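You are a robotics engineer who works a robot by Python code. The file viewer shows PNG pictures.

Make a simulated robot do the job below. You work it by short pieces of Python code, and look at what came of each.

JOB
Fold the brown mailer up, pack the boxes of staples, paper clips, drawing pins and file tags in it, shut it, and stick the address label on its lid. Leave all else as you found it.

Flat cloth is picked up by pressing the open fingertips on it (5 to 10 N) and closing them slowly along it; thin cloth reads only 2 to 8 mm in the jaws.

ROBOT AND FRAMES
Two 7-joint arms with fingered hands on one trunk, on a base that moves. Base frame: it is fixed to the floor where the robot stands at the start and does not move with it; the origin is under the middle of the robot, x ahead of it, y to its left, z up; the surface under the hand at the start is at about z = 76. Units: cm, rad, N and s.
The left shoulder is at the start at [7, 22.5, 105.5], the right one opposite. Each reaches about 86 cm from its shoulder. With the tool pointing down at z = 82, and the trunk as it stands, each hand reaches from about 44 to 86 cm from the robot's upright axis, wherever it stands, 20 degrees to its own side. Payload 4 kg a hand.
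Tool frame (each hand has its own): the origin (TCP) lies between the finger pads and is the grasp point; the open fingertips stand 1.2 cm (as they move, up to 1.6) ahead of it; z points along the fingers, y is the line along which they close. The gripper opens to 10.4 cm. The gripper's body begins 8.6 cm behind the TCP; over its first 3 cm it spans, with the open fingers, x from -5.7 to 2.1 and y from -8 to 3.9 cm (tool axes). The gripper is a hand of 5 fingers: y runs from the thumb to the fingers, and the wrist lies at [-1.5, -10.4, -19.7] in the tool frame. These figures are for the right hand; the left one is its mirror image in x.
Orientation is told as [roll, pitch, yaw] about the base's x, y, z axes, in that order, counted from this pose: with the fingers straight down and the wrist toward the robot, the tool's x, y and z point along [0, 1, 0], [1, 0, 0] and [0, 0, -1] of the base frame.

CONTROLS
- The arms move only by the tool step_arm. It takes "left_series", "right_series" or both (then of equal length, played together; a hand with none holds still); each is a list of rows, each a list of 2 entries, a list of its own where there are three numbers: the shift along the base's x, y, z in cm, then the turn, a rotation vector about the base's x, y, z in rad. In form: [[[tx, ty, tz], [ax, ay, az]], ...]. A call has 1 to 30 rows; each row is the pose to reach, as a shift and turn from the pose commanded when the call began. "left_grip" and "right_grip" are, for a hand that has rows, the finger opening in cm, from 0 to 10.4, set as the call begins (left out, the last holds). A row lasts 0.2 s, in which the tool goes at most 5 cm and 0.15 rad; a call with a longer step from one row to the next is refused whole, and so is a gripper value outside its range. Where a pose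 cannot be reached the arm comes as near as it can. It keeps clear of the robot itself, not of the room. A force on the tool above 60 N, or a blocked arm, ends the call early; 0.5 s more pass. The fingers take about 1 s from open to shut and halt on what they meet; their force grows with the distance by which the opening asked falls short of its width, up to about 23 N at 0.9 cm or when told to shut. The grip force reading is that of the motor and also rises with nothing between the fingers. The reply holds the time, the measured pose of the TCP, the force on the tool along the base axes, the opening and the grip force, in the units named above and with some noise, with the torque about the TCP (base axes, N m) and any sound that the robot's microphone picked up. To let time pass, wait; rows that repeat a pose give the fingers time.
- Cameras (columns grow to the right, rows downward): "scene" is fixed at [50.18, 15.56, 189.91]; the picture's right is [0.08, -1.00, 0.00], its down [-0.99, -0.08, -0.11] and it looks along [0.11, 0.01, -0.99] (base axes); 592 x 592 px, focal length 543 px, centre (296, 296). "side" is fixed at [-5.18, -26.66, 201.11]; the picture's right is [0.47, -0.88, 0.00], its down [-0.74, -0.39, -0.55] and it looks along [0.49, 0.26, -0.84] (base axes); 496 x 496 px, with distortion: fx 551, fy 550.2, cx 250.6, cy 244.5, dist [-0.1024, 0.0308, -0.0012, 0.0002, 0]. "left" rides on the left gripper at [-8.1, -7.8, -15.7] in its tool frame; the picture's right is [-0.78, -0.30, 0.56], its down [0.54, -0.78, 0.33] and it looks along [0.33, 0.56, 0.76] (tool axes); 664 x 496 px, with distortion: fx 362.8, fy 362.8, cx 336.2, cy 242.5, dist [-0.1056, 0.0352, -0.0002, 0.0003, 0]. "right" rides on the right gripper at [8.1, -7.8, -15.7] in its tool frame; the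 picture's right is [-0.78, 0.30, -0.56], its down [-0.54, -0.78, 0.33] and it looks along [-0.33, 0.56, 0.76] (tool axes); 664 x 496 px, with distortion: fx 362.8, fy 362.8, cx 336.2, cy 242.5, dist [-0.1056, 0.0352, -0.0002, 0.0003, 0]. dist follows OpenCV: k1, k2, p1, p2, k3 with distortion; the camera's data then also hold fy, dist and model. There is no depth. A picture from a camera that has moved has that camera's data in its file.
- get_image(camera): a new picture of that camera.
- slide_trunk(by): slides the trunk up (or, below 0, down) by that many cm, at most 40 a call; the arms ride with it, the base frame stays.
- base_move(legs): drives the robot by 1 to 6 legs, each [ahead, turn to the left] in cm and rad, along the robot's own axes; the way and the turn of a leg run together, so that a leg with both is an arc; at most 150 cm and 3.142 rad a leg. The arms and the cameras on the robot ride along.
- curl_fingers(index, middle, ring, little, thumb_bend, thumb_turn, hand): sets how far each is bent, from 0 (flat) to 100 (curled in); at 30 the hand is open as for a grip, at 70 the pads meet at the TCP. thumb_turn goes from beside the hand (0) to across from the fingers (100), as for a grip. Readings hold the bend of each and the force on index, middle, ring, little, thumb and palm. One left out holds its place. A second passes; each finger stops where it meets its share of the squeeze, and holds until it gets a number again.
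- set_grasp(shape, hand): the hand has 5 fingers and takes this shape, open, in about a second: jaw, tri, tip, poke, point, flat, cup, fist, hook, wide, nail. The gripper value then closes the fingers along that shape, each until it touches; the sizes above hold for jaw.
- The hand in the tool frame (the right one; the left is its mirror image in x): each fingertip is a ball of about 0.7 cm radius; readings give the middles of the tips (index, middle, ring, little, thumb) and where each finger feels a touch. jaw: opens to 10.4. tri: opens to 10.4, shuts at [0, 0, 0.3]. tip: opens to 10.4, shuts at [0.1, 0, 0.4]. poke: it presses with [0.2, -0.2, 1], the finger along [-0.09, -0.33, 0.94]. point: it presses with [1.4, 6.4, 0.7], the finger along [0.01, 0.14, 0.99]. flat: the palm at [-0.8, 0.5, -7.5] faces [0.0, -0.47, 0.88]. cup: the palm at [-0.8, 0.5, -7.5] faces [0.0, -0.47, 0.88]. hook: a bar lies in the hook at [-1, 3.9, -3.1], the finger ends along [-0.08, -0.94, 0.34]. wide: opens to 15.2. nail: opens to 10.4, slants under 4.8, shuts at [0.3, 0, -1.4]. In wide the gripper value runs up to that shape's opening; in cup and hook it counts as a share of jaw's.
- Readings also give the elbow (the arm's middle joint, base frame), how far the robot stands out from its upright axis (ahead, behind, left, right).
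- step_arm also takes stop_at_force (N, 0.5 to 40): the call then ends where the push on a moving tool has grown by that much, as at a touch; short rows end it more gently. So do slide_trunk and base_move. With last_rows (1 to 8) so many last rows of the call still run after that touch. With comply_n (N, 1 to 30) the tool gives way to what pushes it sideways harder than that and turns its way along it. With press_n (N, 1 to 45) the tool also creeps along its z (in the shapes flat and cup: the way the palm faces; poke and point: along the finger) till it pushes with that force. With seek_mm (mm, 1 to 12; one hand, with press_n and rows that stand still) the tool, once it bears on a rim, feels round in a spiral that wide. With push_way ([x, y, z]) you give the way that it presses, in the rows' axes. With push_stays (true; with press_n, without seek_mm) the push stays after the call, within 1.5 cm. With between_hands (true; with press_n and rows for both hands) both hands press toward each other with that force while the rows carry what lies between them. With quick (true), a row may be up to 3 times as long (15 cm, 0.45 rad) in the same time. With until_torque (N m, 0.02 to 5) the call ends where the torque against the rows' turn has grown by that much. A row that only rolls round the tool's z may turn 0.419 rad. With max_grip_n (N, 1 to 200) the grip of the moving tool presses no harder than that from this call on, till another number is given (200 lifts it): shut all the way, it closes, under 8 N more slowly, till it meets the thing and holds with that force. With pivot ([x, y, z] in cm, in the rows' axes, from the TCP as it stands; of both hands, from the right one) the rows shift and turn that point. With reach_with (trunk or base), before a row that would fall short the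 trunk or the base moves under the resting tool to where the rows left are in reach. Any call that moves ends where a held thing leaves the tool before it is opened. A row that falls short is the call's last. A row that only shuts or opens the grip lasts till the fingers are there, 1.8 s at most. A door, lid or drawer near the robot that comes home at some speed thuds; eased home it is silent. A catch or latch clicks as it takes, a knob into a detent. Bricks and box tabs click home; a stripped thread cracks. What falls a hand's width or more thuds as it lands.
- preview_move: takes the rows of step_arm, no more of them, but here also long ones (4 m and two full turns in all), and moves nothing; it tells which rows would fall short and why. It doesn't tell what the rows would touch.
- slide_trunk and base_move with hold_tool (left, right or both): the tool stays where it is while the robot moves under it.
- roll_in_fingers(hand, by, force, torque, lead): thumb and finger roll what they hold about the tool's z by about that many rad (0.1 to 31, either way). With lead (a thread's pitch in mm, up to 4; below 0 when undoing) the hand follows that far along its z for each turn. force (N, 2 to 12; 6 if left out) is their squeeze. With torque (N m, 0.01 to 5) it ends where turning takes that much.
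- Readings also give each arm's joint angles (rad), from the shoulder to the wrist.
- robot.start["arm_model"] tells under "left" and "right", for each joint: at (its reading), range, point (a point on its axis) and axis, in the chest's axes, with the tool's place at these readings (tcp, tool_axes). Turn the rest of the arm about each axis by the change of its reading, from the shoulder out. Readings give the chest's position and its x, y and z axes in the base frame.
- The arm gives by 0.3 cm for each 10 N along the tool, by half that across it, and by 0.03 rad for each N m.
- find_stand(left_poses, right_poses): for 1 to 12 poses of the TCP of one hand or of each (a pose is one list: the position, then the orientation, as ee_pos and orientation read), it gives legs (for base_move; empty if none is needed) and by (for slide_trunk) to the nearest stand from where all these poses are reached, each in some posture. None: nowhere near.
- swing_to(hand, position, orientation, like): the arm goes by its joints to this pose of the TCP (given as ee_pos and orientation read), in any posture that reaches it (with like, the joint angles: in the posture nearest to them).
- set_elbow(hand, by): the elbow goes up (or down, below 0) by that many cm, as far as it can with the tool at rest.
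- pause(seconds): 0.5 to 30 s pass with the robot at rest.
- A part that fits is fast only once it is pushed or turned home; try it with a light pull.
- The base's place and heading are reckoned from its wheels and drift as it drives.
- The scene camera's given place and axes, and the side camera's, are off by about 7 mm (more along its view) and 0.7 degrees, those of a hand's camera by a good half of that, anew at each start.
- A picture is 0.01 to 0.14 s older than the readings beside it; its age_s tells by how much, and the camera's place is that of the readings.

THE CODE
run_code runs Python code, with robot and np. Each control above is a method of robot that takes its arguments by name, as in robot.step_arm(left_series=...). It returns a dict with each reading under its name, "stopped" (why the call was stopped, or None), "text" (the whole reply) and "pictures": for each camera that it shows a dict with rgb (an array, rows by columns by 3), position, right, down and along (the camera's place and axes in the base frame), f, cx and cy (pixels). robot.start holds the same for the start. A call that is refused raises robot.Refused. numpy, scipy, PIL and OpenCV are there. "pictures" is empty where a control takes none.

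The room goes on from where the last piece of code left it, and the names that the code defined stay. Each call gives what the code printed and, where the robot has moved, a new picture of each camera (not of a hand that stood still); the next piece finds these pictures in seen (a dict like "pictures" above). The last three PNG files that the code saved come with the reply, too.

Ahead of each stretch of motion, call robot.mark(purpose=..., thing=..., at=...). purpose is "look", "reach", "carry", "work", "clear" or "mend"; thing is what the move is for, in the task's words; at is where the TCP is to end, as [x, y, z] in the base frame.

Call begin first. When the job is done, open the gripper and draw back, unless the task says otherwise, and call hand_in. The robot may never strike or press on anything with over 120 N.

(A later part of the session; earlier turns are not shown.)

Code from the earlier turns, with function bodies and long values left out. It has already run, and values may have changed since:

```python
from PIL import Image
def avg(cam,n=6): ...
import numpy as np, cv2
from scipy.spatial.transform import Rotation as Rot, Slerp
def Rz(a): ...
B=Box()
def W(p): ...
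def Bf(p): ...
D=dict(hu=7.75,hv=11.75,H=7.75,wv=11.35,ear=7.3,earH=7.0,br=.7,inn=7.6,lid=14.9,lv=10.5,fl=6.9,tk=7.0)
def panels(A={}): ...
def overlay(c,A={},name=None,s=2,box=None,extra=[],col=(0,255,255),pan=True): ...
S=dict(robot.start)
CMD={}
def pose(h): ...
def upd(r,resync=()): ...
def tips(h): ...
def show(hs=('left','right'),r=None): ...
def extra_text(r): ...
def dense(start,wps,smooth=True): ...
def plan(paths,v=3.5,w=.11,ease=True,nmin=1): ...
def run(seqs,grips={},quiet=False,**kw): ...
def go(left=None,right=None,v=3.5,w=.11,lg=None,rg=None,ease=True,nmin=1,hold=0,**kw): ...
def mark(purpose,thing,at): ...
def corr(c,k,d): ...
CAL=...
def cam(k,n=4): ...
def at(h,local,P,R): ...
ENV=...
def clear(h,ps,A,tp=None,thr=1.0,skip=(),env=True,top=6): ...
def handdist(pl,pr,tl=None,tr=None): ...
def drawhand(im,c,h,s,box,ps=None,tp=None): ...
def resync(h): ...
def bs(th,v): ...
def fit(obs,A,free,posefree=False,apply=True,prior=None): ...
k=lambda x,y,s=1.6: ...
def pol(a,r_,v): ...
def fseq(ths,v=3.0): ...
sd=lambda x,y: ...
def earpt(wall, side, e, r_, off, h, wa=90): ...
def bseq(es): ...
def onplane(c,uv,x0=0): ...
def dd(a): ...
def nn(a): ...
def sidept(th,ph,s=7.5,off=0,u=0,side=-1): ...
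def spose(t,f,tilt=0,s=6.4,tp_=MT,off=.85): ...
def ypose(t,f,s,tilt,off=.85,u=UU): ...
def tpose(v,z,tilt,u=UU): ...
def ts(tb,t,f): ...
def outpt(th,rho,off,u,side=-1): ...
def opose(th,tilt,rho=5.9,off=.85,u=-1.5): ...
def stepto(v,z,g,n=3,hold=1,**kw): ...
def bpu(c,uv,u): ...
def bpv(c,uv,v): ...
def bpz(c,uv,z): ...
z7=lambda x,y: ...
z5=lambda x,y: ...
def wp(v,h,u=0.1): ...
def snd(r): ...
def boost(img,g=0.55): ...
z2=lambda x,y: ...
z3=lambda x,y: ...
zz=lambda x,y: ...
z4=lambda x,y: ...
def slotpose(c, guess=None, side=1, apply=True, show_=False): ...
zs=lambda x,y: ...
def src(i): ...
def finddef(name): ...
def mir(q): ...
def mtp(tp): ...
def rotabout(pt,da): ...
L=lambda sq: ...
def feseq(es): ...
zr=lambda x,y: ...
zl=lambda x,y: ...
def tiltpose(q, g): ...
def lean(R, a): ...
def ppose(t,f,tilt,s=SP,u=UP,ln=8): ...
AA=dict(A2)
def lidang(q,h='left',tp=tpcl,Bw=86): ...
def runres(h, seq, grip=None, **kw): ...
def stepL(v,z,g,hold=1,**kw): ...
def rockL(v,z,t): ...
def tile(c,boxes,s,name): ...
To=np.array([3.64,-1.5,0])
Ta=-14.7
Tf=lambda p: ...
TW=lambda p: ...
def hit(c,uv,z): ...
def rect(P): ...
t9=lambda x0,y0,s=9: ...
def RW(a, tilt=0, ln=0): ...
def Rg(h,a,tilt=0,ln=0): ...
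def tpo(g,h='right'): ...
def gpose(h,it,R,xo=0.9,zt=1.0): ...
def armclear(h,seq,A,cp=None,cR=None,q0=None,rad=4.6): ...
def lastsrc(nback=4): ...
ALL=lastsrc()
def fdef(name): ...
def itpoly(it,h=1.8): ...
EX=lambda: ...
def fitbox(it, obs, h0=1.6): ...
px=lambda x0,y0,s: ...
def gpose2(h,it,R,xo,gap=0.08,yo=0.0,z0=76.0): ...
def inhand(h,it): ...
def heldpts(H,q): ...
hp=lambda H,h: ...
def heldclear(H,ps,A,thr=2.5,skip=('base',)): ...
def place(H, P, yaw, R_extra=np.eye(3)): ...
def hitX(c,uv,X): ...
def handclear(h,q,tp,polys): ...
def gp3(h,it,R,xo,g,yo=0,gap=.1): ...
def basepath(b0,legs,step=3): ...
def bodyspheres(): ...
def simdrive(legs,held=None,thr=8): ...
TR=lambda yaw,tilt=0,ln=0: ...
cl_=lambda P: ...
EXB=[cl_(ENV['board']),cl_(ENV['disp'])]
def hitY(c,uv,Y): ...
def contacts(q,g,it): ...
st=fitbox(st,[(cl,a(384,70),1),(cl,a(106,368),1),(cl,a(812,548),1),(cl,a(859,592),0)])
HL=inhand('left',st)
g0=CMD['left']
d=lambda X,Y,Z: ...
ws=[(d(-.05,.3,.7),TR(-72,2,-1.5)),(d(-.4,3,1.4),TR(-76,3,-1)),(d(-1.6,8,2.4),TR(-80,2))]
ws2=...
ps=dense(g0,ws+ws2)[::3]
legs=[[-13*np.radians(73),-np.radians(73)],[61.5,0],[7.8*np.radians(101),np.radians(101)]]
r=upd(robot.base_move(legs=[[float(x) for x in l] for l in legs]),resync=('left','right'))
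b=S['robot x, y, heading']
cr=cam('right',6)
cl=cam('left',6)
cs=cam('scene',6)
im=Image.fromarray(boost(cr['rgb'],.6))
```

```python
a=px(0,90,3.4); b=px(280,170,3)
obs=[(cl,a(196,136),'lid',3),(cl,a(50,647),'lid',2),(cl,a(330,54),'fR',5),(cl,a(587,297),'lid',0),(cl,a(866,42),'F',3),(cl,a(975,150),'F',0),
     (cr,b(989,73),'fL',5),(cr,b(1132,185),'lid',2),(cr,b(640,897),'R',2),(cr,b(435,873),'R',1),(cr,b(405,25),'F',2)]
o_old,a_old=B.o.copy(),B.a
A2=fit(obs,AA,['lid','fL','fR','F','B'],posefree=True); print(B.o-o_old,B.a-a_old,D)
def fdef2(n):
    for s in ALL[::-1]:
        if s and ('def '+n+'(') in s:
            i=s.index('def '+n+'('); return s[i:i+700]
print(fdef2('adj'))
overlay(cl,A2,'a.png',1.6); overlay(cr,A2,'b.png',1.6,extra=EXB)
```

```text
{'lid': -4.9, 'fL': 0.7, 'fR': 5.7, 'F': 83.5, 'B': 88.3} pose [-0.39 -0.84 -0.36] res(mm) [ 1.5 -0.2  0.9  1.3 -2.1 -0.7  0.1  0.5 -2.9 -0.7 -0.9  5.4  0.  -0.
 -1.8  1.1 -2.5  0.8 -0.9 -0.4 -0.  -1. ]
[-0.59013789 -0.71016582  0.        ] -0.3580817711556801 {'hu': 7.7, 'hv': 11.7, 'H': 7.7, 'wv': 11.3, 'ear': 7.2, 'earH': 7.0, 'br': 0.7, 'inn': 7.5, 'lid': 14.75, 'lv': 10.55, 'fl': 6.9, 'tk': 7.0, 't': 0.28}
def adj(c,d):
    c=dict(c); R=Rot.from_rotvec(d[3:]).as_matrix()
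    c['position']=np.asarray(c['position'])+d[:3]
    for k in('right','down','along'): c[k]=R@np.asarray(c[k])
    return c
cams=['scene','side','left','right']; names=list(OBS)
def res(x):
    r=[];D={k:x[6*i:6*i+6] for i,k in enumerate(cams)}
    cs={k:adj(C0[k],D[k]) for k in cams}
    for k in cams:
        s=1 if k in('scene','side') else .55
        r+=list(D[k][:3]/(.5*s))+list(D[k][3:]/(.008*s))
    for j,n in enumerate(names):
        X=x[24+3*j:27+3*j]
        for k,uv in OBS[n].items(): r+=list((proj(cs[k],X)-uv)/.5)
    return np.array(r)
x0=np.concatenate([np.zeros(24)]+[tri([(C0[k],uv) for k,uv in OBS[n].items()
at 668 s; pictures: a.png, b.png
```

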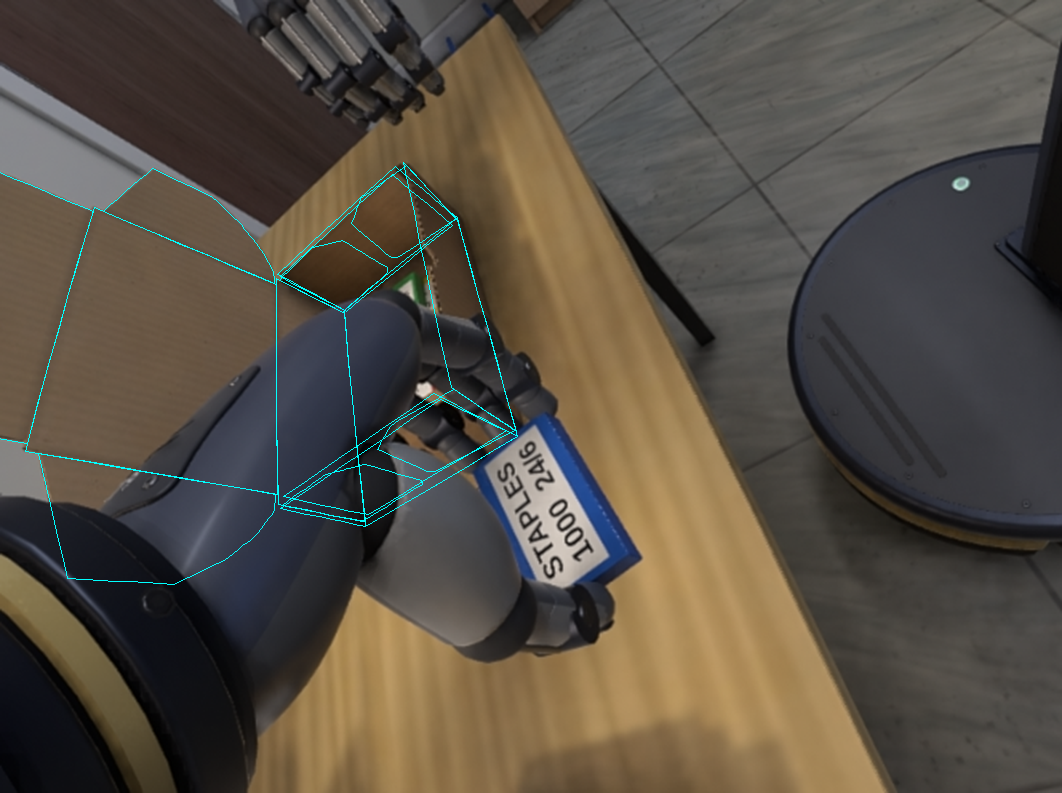

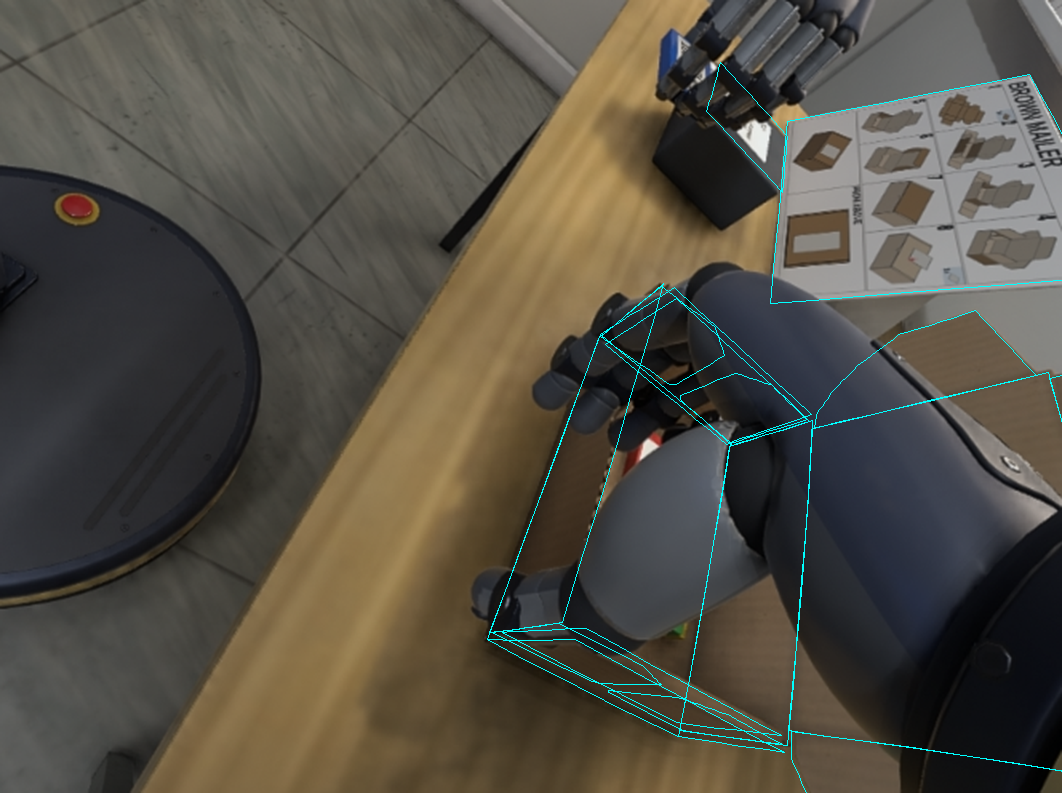

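```python
AA=A2; AA['B']=87.5; AA['lid']=-4.2
DR=Rz(B.a-a_old); Dt=B.o-DR@o_old
drift=lambda p:np.asarray(p,float)@DR.T+Dt
def cam(k,n=4):
    c=corr(avg(k,n),k,CAL[k])
    if k in('scene','side'):
        c=dict(c); c['position']=drift(c['position'])
        for kk in('right','down','along'): c[kk]=DR@np.asarray(c[kk])
    return c
for kk in ENV: ENV[kk]=drift(ENV[kk])
To=drift(To); Ta=Ta+(B.a-a_old); EXB=[cl_(ENV['board']),cl_(ENV['disp'])]
# staples
pS=place(HL,[1.1,3.7,1.1+.25],-80); Rl=pS[1]; print(np.round(Bf(pS[0]),2)); clear('left',[pS],AA,tp=tpo(7.0,'left'),thr=2,skip=('table','base')); print(np.round(Bf(pS[0]+tpo(7,'left')@Rl.T),1))
def lidframe(A):
    P=panels(A)['lid']; o=(P[0]+P[1])/2; eb=(P[3]-P[0])/14.75; ea=np.cross([0,-1,0],eb); 
    return o,eb,ea
o,eb,ea=lidframe(AA); print(o,eb,ea)
def tuckpose(A,psi,gam,rho=4.5,v=-8.2,lag=0):
    o,eb,ea=lidframe(A); c=o+14.75*eb; f=lambda p:(eb*np.cos(np.radians(p))+ea*np.sin(np.radians(p)),-eb*np.sin(np.radians(p))+ea*np.cos(np.radians(p)))
    e,n=f(psi); e2,n2=f(psi-lag); g=np.radians(gam)
    z=np.array([0,1,0])*np.cos(g)-e2*np.sin(g); y=-n2; R=Rz(B.a)@np.c_[np.cross(y,z),y,z]
    return at('right',[0,0,.35],W(c+rho*e+[0,v,0]),R)
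for gam in(0,30,50):
    print('gam',gam); sq=[tuckpose(AA,p,gam,lag=10*p/120) for p in(0,30,60,90,120)]
    armclear('right',sq,AA); clear('right',sq,[dict(AA,tk=p) for p in(0,30,60,90,120)],tp=tpo(0.3),thr=2,skip=('tk',))
```

```text
[0.78 3.54 2.57]
left [(1.3, 'thenar', 'Li', '@0'), (1.5, 'little', 'lid', '@0'), (1.6, 'palm', 'lid', '@0'), (1.7, 'little', 'B', '@0'), (1.7, 'thumb', 'Li', '@0'), (1.8, 'thenar', 'BL', '@0'), (1.8, 'thumbtip', 'Li', '@0'), (2.0, 'thenar', 'L', '@0'), (2.0, 'thumb', 'BL', '@0'), (2.0, 'wrist', 'fL', '@0')]
[[-0.1 -0.7  2.2]
 [ 1.6 -0.8  2.2]
 [ 3.3 -1.   2.6]
 [ 4.8 -1.1  3.8]
 [ 1.   7.9  2.2]]
[8.03586928 0.         7.69267131] [0.11667074 0.         0.99317065] [-0.99317065  0.          0.11667074]
gam 0
[10. -9. 27.] err 0.0 mar 0.81 j4 reach 45.2 elb [-28. -41.  19.] fR 11.2
[ 8. -9. 26.] err 0.0 mar 0.79 j2 reach 46.2 elb [-31. -32.  12.] fR 10.3
[ 6. -9. 25.] err 0.0 mar 0.54 j2 reach 49.8 elb [-30. -25.  10.] fR 8.9
[ 5. -9. 23.] err 0.0 mar 0.48 j2 reach 55.0 elb [-26. -23.  12.] fR 7.1
[ 6. -9. 21.] err 0.0 mar 0.13 j6 reach 60.4 elb [-21. -24.  16.] fR 6.4
right [(-0.4, 'littletip', 'lid', '@4'), (0.1, 'palm', 'fR', '@4'), (0.3, 'littletip', 'fR', '@4'), (0.5, 'thenar', 'fR', '@4'), (0.6, 'little', 'lid', '@4'), (0.8, 'ringtip', 'lid', '@4'), (1.0, 'little', 'fR', '@4'), (1.3, 'ring', 'lid', '@4'), (1.3, 'thumb', 'fR', '@4'), (1.5, 'ringtip', 'fR', '@4'), (1.5, 'wrist', 'fR', '@4'), (1.6, 'ring', 'fR', '@4')]
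gam 30
[10. -9. 27.] err 0.0 mar 0.76 j4 reach 44.1 elb [-23. -41.  23.] tk 16.2
[ 8. -9. 27.] err 0.0 mar 0.57 j4 reach 39.3 elb [-29. -43.  20.] fR 15.3
[ 6. -9. 25.] err 0.0 mar 0.58 j4 reach 39.7 elb [-30. -47.  26.] fR 14.1
[ 5. -9. 23.] err 0.0 mar 0.81 j4 reach 45.1 elb [-29. -45.  24.] fR 11.9
[ 5. -9. 21.] err 0.0 mar 0.76 j6 reach 53.1 elb [-26. -40.  20.] fR 9.1
right [(0.9, 'littletip', 'fR', '@4'), (1.2, 'littletip', 'lid', '@4'), (1.3, 'ringtip', 'lid', '@4'), (1.4, 'ringtip', 'fR', '@4'), (2.0, 'little', 'fR', '@4')]
gam 50
[10. -8. 27.] err 0.0 mar 0.69 j6 reach 44.3 elb [-19. -39.  26.] tk 16.0
[ 8. -8. 27.] err 0.0 mar 0.44 j4 reach 36.0 elb [-26. -43.  22.] tk 18.2
[ 6. -8. 25.] err 0.0 mar 0.36 j4 reach 33.9 elb [-34. -42.  17.] fR 17.5
[ 5. -8. 23.] err 0.0 mar 0.57 j4 reach 39.5 elb [-39. -35.  11.] fR 15.5
[ 5. -8. 21.] err 0.0 mar 0.68 j2 reach 49.4 elb [-36. -29.   9.] fR 11.4
right [(0.2, 'camera', 'F', '@4'), (0.3, 'camera', 'FR', '@4'), (0.8, 'camera', 'R', '@4'), (1.3, 'stalk', 'F', '@4'), (1.4, 'stalk', 'FR', '@4'), (1.5, 'camera', 'Ri', '@4'), (1.8, 'stalk', 'R', '@4'), (2.0, 'littletip', 'fR', '@4'), (2.0, 'ringtip', 'fR', '@4')]
at 668 s; pictures: none, as the robot has not moved
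```

```python
GAM=30; t0=tuckpose(AA,0,GAM); pre=(t0[0]-t0[1][:,2]*5.5,t0[1]); print(np.round(Bf(pre[0]),1))
mid=lambda Ra,Rb,f:Rot.from_rotvec(Rot.from_matrix(Rb@Ra.T).as_rotvec()*f).as_matrix()@Ra
r0=CMD['right']; l0=CMD['left']
wr=[(W([-8,-17,20]),mid(r0[1],pre[1],.4)),(W([3,-18,28]),mid(r0[1],pre[1],.85)),(W([8.5,-15.5,30]),pre[1]),pre]
wl=[(W([-8,13,13.5]),mid(l0[1],Rl,.5)),(W([-1,5,12.5]),Rl),(pS[0]+[0,0,8],Rl)]
s=plan({'left':wl,'right':wr},3.6,.12); print(len(s['left']),min(handdist(a,b)[0] for a,b in zip(s['left'],s['right'])))
clear('right',dense(r0,wr)[::3],AA,tp=tpo(5),thr=3); armclear('right',wr,AA); clear('left',dense(l0,wl)[::3],AA,thr=2); heldclear(HL,dense(l0,wl)[::3],AA)
mark('carry','box of staples',pS[0])
r=run(s,{'right':3.6}); show()
cr=cam('right',6); cl=cam('left',6)
pinsP=dict(c=W([1.1,3.8,-.28+.28]),a=B.a-89.4,w=4.97,l=5.82)
overlay(cl,AA,'a.png',1.6,extra=[itpoly(pinsP,1.1),heldpts(HL,pS)[[0,1,2,3,0]]]); overlay(cr,AA,'b.png',1.6)
```

```text
[ 10.6 -13.3  29.7]
17 15.3
right []
[ -8. -17.  20.] err 0.0 mar 0.49 j4 reach 37.5 elb [-33. -49.  26.] fR 23.4
[  3. -18.  28.] err 0.0 mar 0.68 j4 reach 42.2 elb [-30. -48.  27.] fR 25.2
[  8. -15.  30.] err 0.0 mar 0.75 j4 reach 43.7 elb [-26. -46.  27.] fR 22.9
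[ 11. -13.  30.] err 0.0 mar 0.81 j4 reach 45.2 elb [-24. -44.  26.] fR 20.8
left []
 held []
  > ['left_touch: [[-0.71, 3.19, 0.36], [1.0, 2.88, 0.41], [2.6, 2.56, -0.02], -, [0.15, -3.38, 0.28]]', "left joints allow a turn about the tool's z of: [2.269, -3.491]", "right joints allow a turn about the tool's z of: [2.269, -2.094]"]
left box [ 0.67  3.74 10.64] rpy [ -1.5  -0.5 -93.1] err [-0.11  0.2   0.07] F(box) [-0.1  0.3 -0.7] w 5.71 ff [7.1, 4.4, 1.7, 0.0, 13.2, 0.1] q [ 1.09  0.43 -1.17  1.5   1.58 -1.23 -0.75]
right box [ 10.64 -13.02  29.61] rpy [60.   6.5  0. ] err [ 0.01  0.25 -0.11] F(box) [-0.4 -0.3 -0.2] w 3.44 ff [0.0, 0.1, 0.1, 0.0, 0.0, 0.1] q [ 0.82  0.84 -0.51  1.71  1.49 -1.02  0.95]
t 672.6 stopped: None
at 673 s; pictures: scene, right, left, side, a.png, b.png
```

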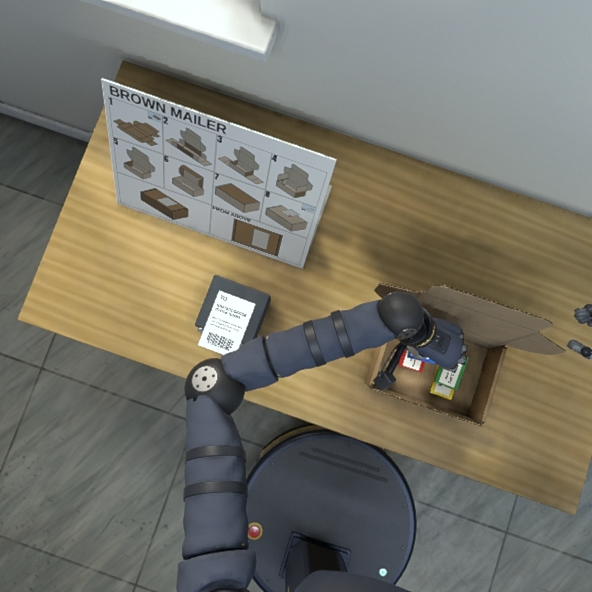

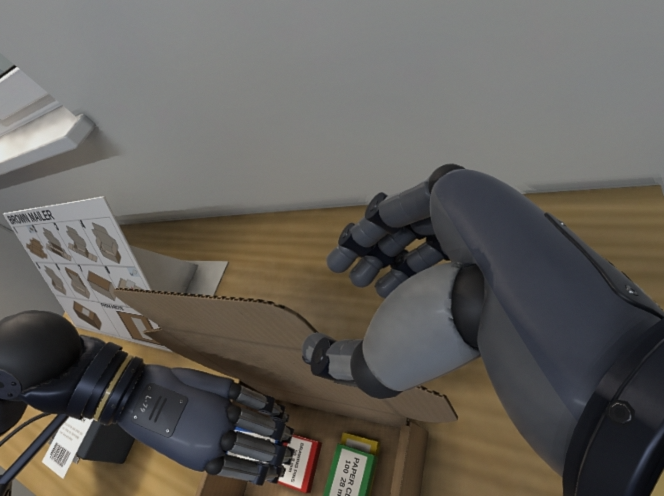

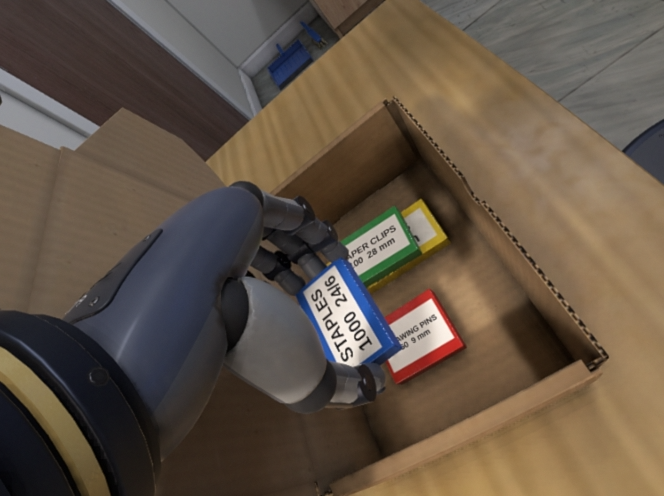

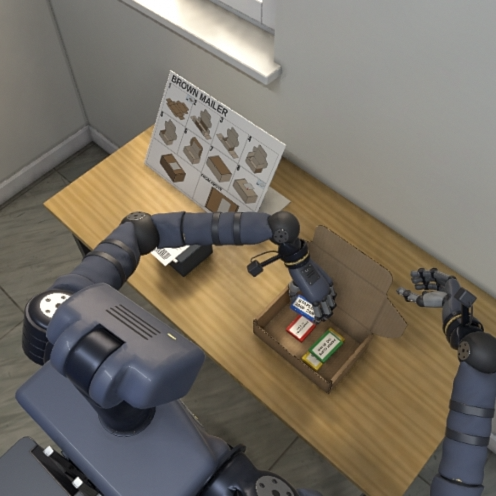

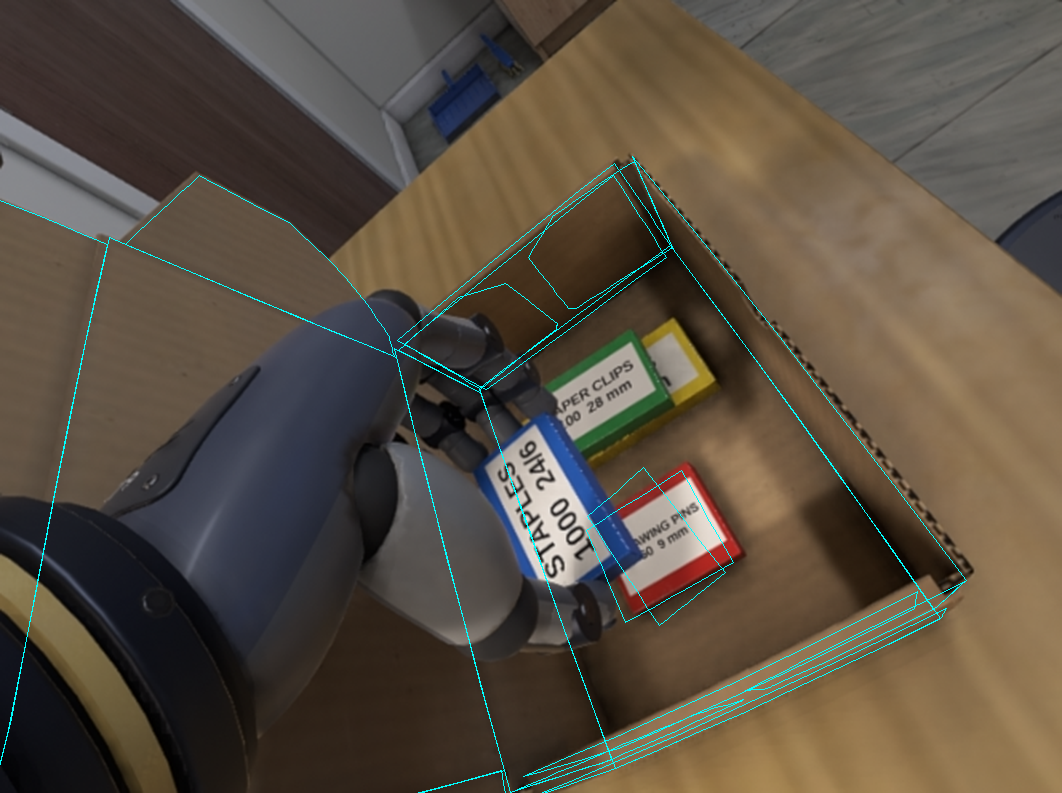

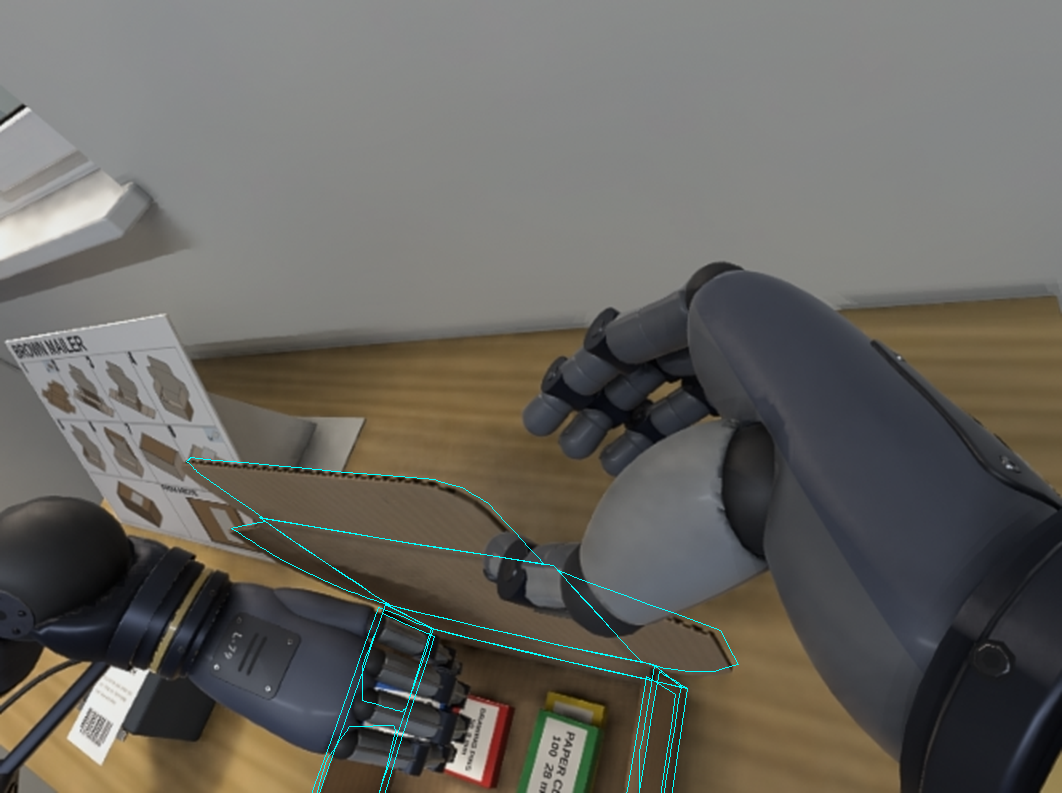

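```python
c2l,c2r=cl,cr
pS=place(HL,[1.05,3.5,1.1+.25],-80)
go(left=[(pS[0]+[0,0,1.2],Rl)],v=2.6)
r=go(left=[(pS[0]+[0,0,-.5],Rl)],v=.42,ease=False,stop_at_force=2.0); show(('left',)); print(np.round(Bf(heldpts(HL,pose('left')))[:4],2))
zb=Bf(heldpts(HL,pose('left')))[:4,2].mean()
if zb<1.7:
    resync('left'); mark('clear','box of staples',CMD['left'][0]+[0,0,10])
    r=run({'left':[(CMD['left'][0],Rl)]*3},{'left':7.3}); show(('left',))
cr=cam('right',6); cl=cam('left',6); overlay(cl,AA,'a.png',1.6,pan=False)
```

```text
> ['left_touch: [[-0.72, 3.25, 0.35], [1.07, 2.88, 0.31], [2.61, 2.59, 0.01], -, [0.09, -3.35, 0.3]]', "left joints allow a turn about the tool's z of: [2.094, -3.491]"]
  > ['left_touch: [[-0.66, 3.17, 0.41], [0.94, 2.9, 0.37], [2.58, 2.67, 0.01], -, [0.08, -3.4, 0.33]]', "left joints allow a turn about the tool's z of: [2.094, -2.443]", "stopped in row 5 (left hand): the force on the tool changed by as much as was asked; the commanded pose now lies on the row's line, as far along as the tool got"]
left box [0.92 3.49 2.46] rpy [ -1.5  -0.6 -93.1] err [0. 0. 0.] F(box) [-0.4 -0.1  0.9] w 5.72 ff [7.0, 4.4, 1.8, 0.0, 13.4, 0.0] q [ 0.97  0.39 -1.2   1.37  1.52 -1.13 -0.88]
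t 675.5 stopped: stopped in row 5 (left hand): the force on the tool changed by as much as was asked; the commanded pose now lies on the row's line, as far along as the tool got
[[-1.21  6.49  1.26]
 [-0.1   0.16  1.23]
 [ 3.69  0.82  1.23]
 [ 2.58  7.15  1.26]]
  > ['left_mean force: [-0.07, 0.0, 0.23]', 'left_touch: [-, [1.11, 5.52, 0.19], -, -, -]', 'right_mean force: [0.01, 0.04, -0.05]', "left joints allow a turn about the tool's z of: [2.094, -2.443]"]
left box [0.86 3.32 2.39] rpy [ -1.8  -1.  -93.1] err [-0.06 -0.16 -0.07] F(box) [ 0.2  0.4 -0.2] w 7.38 ff [0.1, 0.2, 0.0, 0.0, 0.1, 0.0] q [ 0.97  0.39 -1.2   1.37  1.52 -1.13 -0.89]
t 677.2 stopped: None
at 677 s; pictures: scene, left, side, a.png
```

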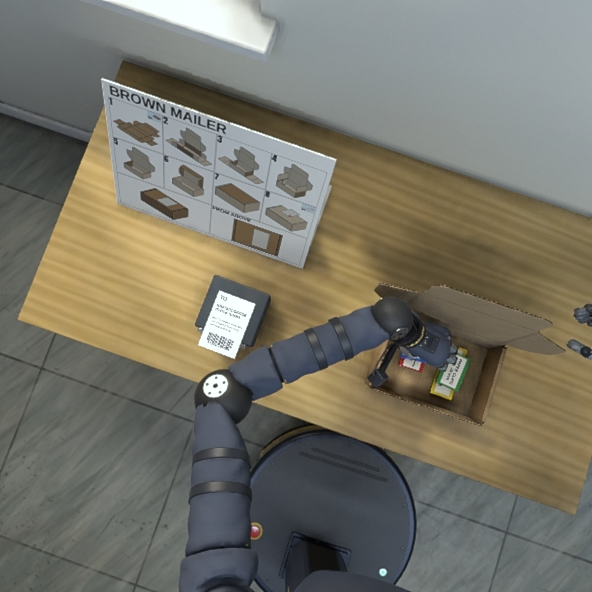

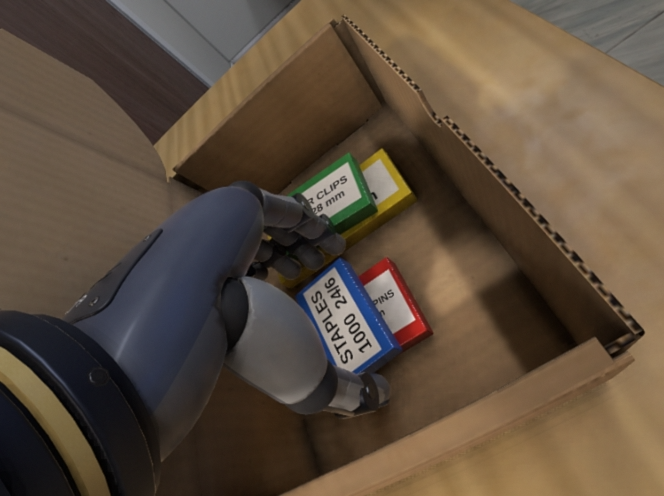

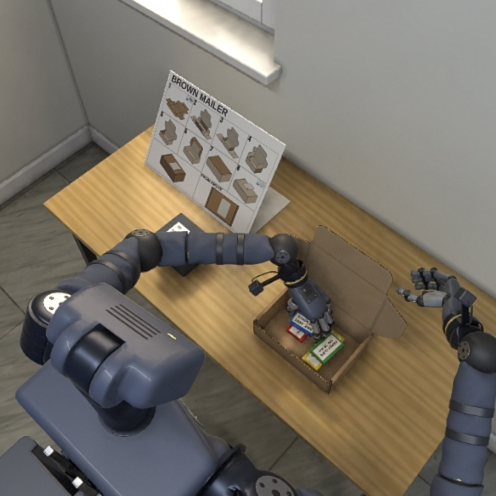

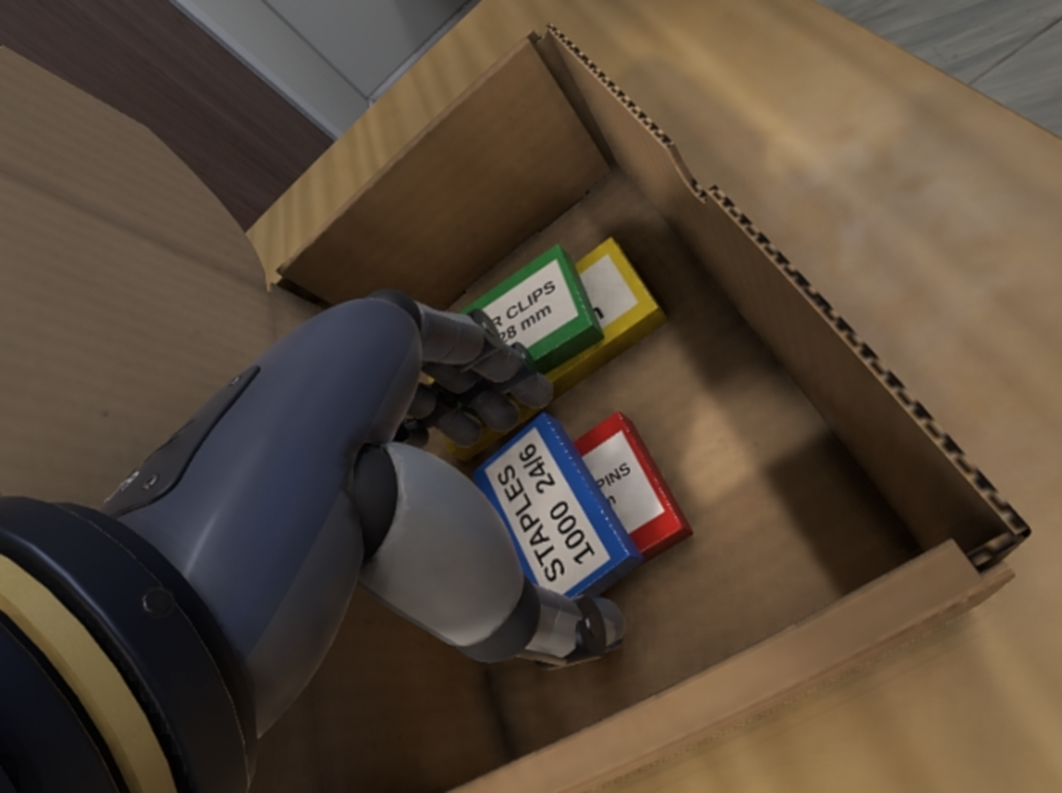

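```python
B.o=W([0,-.18,0])
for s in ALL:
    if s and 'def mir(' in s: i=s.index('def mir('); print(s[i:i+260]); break
def Ath(th,**kw): return dict(AA,lid=180-AA['B']-th,**kw)   # th: lid's angle above the shut position
def cpose(th,phi,eta,gam=45,rho=5.3,bc=10.6,g=5.1,off=0.94,throt=None):
    o,eb,ea=lidframe(Ath(th)); V=np.array([0,1.,0]); p=np.radians(phi)
    e=ea*np.sin(p)-V*np.cos(p); n=ea*np.cos(p)+V*np.sin(p); T=o+bc*eb-10.55*V+rho*e-off*n
    if throt is not None: o,eb,ea=lidframe(Ath(throt))
    et=np.radians(eta); y=-ea*np.cos(et)+V*np.sin(et); inw=ea*np.sin(et)+V*np.cos(et); gm=np.radians(gam)
    z=inw*np.cos(gm)-eb*np.sin(gm); R=Rz(B.a)@np.c_[np.cross(y,z),y,z]
    return at('right',tpo(g)[4],W(T),R)
def tiplid(q,th,g=5.1):
    o,eb,ea=lidframe(Ath(th)); X=Bf(q[0]+tpo(g)@q[1].T)-o; return np.round(np.c_[X@ea,X@eb,X[:,1]],1).tolist()
SW=[(96.7,-8,52),(96.7,0,52),(88,5,51),(81,12,49),(77,22,46),(76,35,42),(78,50,37),(81,65,31),(83,80,25),(83,97,20),(70,97,20),(55,97,20),(37,97,20)]
for gam in(35,50):
    sq=[cpose(th,ph,et,gam) for th,ph,et in SW]; As=[Ath(th,fR=max(ph,0),fL=max(ph,0),tk=62) for th,ph,et in SW]
    print('gam',gam,tiplid(sq[-4],83)); clear('right',sq,As,tp=tpo(5.1),thr=1.2,top=8); clear('left',L(sq),As,tp=tpo(5.1,'left'),thr=4,skip=('fL','lid','L','Li','FL','BL','tk'))
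    ii=[0,4,9,11,12]; armclear('right',[sq[i] for i in ii],AA); armclear('left',L([sq[i] for i in ii]),AA)
```

```text
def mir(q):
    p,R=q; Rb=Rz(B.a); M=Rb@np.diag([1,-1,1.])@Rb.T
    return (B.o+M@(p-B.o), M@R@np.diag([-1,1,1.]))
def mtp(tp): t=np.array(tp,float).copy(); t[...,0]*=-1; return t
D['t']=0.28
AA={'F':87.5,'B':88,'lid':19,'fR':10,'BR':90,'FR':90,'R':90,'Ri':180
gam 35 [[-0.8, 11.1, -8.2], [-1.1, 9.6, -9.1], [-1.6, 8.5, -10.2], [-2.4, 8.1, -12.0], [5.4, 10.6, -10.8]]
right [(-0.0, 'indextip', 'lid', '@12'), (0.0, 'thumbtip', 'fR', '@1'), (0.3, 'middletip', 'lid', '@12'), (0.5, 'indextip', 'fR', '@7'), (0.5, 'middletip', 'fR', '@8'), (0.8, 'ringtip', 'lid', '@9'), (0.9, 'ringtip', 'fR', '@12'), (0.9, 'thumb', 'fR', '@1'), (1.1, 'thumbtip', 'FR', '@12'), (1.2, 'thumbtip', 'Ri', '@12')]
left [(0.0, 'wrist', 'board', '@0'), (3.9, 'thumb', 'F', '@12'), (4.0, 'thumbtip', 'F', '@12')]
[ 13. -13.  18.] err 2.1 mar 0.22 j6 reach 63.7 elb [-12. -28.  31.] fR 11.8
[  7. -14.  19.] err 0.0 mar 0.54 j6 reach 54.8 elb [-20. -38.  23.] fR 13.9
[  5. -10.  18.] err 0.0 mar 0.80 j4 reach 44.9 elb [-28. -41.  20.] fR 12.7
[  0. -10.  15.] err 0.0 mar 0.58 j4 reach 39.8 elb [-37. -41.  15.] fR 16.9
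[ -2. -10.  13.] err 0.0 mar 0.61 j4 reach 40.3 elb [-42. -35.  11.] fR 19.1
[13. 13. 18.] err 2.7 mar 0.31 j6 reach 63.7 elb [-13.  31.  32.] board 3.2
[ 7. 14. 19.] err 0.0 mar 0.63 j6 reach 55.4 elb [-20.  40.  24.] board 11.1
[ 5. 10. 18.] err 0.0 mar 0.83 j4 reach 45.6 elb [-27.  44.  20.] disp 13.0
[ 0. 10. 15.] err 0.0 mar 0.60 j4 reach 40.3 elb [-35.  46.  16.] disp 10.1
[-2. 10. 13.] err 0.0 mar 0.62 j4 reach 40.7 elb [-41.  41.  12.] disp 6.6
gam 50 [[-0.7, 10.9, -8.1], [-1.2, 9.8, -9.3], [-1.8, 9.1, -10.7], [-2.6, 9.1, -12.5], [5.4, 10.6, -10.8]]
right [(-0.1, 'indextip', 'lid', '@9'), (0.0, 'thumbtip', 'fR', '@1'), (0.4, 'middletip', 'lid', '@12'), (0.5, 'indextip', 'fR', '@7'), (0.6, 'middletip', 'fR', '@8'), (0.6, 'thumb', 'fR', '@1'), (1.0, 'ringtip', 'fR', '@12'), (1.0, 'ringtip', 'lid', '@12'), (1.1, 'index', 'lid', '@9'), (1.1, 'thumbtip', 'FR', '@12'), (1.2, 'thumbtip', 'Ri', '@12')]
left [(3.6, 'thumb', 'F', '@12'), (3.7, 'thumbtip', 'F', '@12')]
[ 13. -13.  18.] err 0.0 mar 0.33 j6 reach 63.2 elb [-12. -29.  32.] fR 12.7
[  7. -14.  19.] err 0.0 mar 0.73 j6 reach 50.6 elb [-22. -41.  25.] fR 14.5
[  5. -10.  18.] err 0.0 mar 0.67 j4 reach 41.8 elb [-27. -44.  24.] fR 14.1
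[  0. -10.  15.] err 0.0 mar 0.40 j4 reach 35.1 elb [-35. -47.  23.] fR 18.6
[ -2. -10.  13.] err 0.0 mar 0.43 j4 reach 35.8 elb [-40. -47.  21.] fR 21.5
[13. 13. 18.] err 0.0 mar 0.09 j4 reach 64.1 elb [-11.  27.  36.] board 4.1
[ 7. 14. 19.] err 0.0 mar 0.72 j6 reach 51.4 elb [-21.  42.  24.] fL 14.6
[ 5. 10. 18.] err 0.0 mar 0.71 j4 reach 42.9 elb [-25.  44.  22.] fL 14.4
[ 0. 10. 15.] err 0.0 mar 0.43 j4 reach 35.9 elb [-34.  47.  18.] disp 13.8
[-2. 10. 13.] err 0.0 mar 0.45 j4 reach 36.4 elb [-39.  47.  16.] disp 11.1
at 677 s; pictures: none, as the robot has not moved
```

```python
SW=[(96.7,-9,45),(96.7,0,45),(88,5,45),(81,12,44),(77,22,42),(76,35,39),(78,50,35),(81,65,30),(83,80,24),(83,97,20),(70,97,20),(55,97,20),(37,97,20)]
cp_=lambda th,ph,et,**kw:cpose(th,ph,et,55,throt=min(th,85),**kw)
sq=[cp_(*s) for s in SW]; As=[Ath(th,fR=max(ph,0),fL=max(ph,0),tk=62) for th,ph,et in SW]
clear('right',sq,As,tp=tpo(5.1),thr=1.2,top=8); clear('left',L(sq),As,tp=tpo(5.1,'left'),thr=4,skip=('fL','lid','L','Li','FL','BL','tk')); print(tiplid(sq[-4],83))
c0=sq[0]; preR=(c0[0]+Rz(B.a)@[-.5,-2.5,5.5],c0[1]); preL=mir(preR)
l0=CMD['left']
wl=[(l0[0]+[0,0,3],l0[1]),(l0[0]+[0,0,9],l0[1]),(W([-1,10,16]),mid(l0[1],preL[1],.3)),(W([2,18,24]),mid(l0[1],preL[1],.8)),(W([8,18,26]),preL[1]),preL]
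print(np.round(Bf(preL[0]),1)); clear('left',dense(l0,wl)[::3],AA,tp=tpo(6.5,'left'),thr=2,top=8); armclear('left',wl+[mir(c0)],AA)
t0=tuckpose(AA,0,GAM)
for p in(0,60,120): print(handdist(preL,tuckpose(AA,p,GAM,lag=p/12),tpo(5.1,'left'),tpo(.3)))
clear('left',[preL]*4,[dict(AA,tk=p) for p in(0,40,80,120)],tp=tpo(5.1,'left'),thr=4)
```

```text
right [(-0.1, 'indextip', 'lid', '@9'), (-0.0, 'thumbtip', 'fR', '@1'), (0.1, 'thumb', 'fR', '@1'), (0.4, 'middletip', 'lid', '@12'), (0.5, 'indextip', 'fR', '@7'), (0.6, 'middletip', 'fR', '@8'), (1.0, 'ringtip', 'fR', '@9'), (1.0, 'ringtip', 'lid', '@9'), (1.1, 'index', 'lid', '@12'), (1.1, 'thumbtip', 'FR', '@12'), (1.2, 'thumbtip', 'Ri', '@12')]
left [(3.5, 'thumb', 'F', '@12'), (3.5, 'thumbtip', 'F', '@12')]
[[-0.7, 10.9, -8.0], [-1.2, 9.9, -9.3], [-1.9, 9.3, -10.8], [-2.6, 9.5, -12.6], [5.4, 10.6, -10.8]]
[13.  15.9 24. ]
left [(1.1, 'thenar', 'Li', '@0'), (1.2, 'middletip', 'base', '@0'), (1.2, 'thumbtip', 'base', '@0'), (1.3, 'indextip', 'base', '@0'), (1.4, 'little', 'lid', '@0'), (1.5, 'little', 'B', '@0'), (1.5, 'palm', 'lid', '@0'), (1.5, 'thumb', 'Li', '@0'), (1.5, 'thumbtip', 'table', '@0'), (1.6, 'middletip', 'table', '@0'), (1.6, 'ringtip', 'base', '@0'), (1.6, 'thenar', 'BL', '@0'), (1.7, 'indextip', 'table', '@0'), (1.8, 'thenar', 'L', '@0'), (1.8, 'thumbtip', 'Li', '@12'), (1.8, 'wrist', 'fL', '@0')]
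[1. 4. 5.] err 0.0 mar 0.80 j2 reach 51.1 elb [-18.  37.  24.] fL 2.8
[ 1.  4. 11.] err 0.0 mar 0.77 j6 reach 49.7 elb [-17.  38.  27.] tk 4.0
[-1. 10. 16.] err 0.0 mar 0.76 j6 reach 46.1 elb [-20.  44.  28.] tk 12.0
[ 2. 18. 24.] err 0.0 mar 0.70 j6 reach 48.0 elb [-23.  48.  31.] board 22.0
[ 8. 18. 26.] err 0.0 mar 0.67 j6 reach 53.1 elb [-19.  45.  32.] board 18.7
[13. 16. 24.] err 0.0 mar 0.65 j6 reach 57.7 elb [-16.  40.  32.] board 13.6
[14. 13. 19.] err 0.0 mar 0.72 j6 reach 58.3 elb [-16.  38.  30.] board 9.9
(20.0, 'indextip', 'indextip')
(21.2, 'indextip', 'indextip')
(21.8, 'indextip', 'indextip')
left [(3.4, 'thumbtip', 'fL', '@0')]
at 677 s; pictures: none, as the robot has not moved
```

```python
mark('clear','box of staples',wl[1][0])
go(left=wl[:2],v=2.6)
mark('reach','tuck of the lid',t0[0])
r=go(left=wl[2:],right=[t0],lg=5.2,v=3.3); show()
cr=cam('right',6); cl=cam('left',6); cs=cam('scene',6); overlay(cl,AA,'a.png',1.6); overlay(cr,AA,'b.png',1.6); overlay(cs,AA,'c.png',4,(350,250,592,440))
```

```text
> ["left joints allow a turn about the tool's z of: [2.269, -3.491]"]
  > ["left joints allow a turn about the tool's z of: [0.524, -2.269]", "right joints allow a turn about the tool's z of: [2.443, -2.269]"]
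left box [12.89 15.86 23.89] rpy [-31.6  -3.7 -45.1] err [-0.13 -0.01 -0.12] F(box) [-0.7 -0.6  0.1] w 5.16 ff [0.1, 0.1, 0.1, 0.1, 0.0, 0.0] q [ 1.26  0.52 -0.93  1.04  1.82 -1.34 -0.27]
right box [10.25 -8.39 26.8 ] rpy [60.   6.5  0. ] err [-0.05  0.11 -0.19] F(box) [-0.2  0.1 -0.7] w 3.44 ff [0.0, 0.1, 0.1, 0.0, 0.0, 0.1] q [ 0.79  0.77 -0.58  1.76  1.36 -0.95  1.04]
t 681.6 stopped: None
at 682 s; pictures: scene, right, left, side, a.png, b.png, c.png
```

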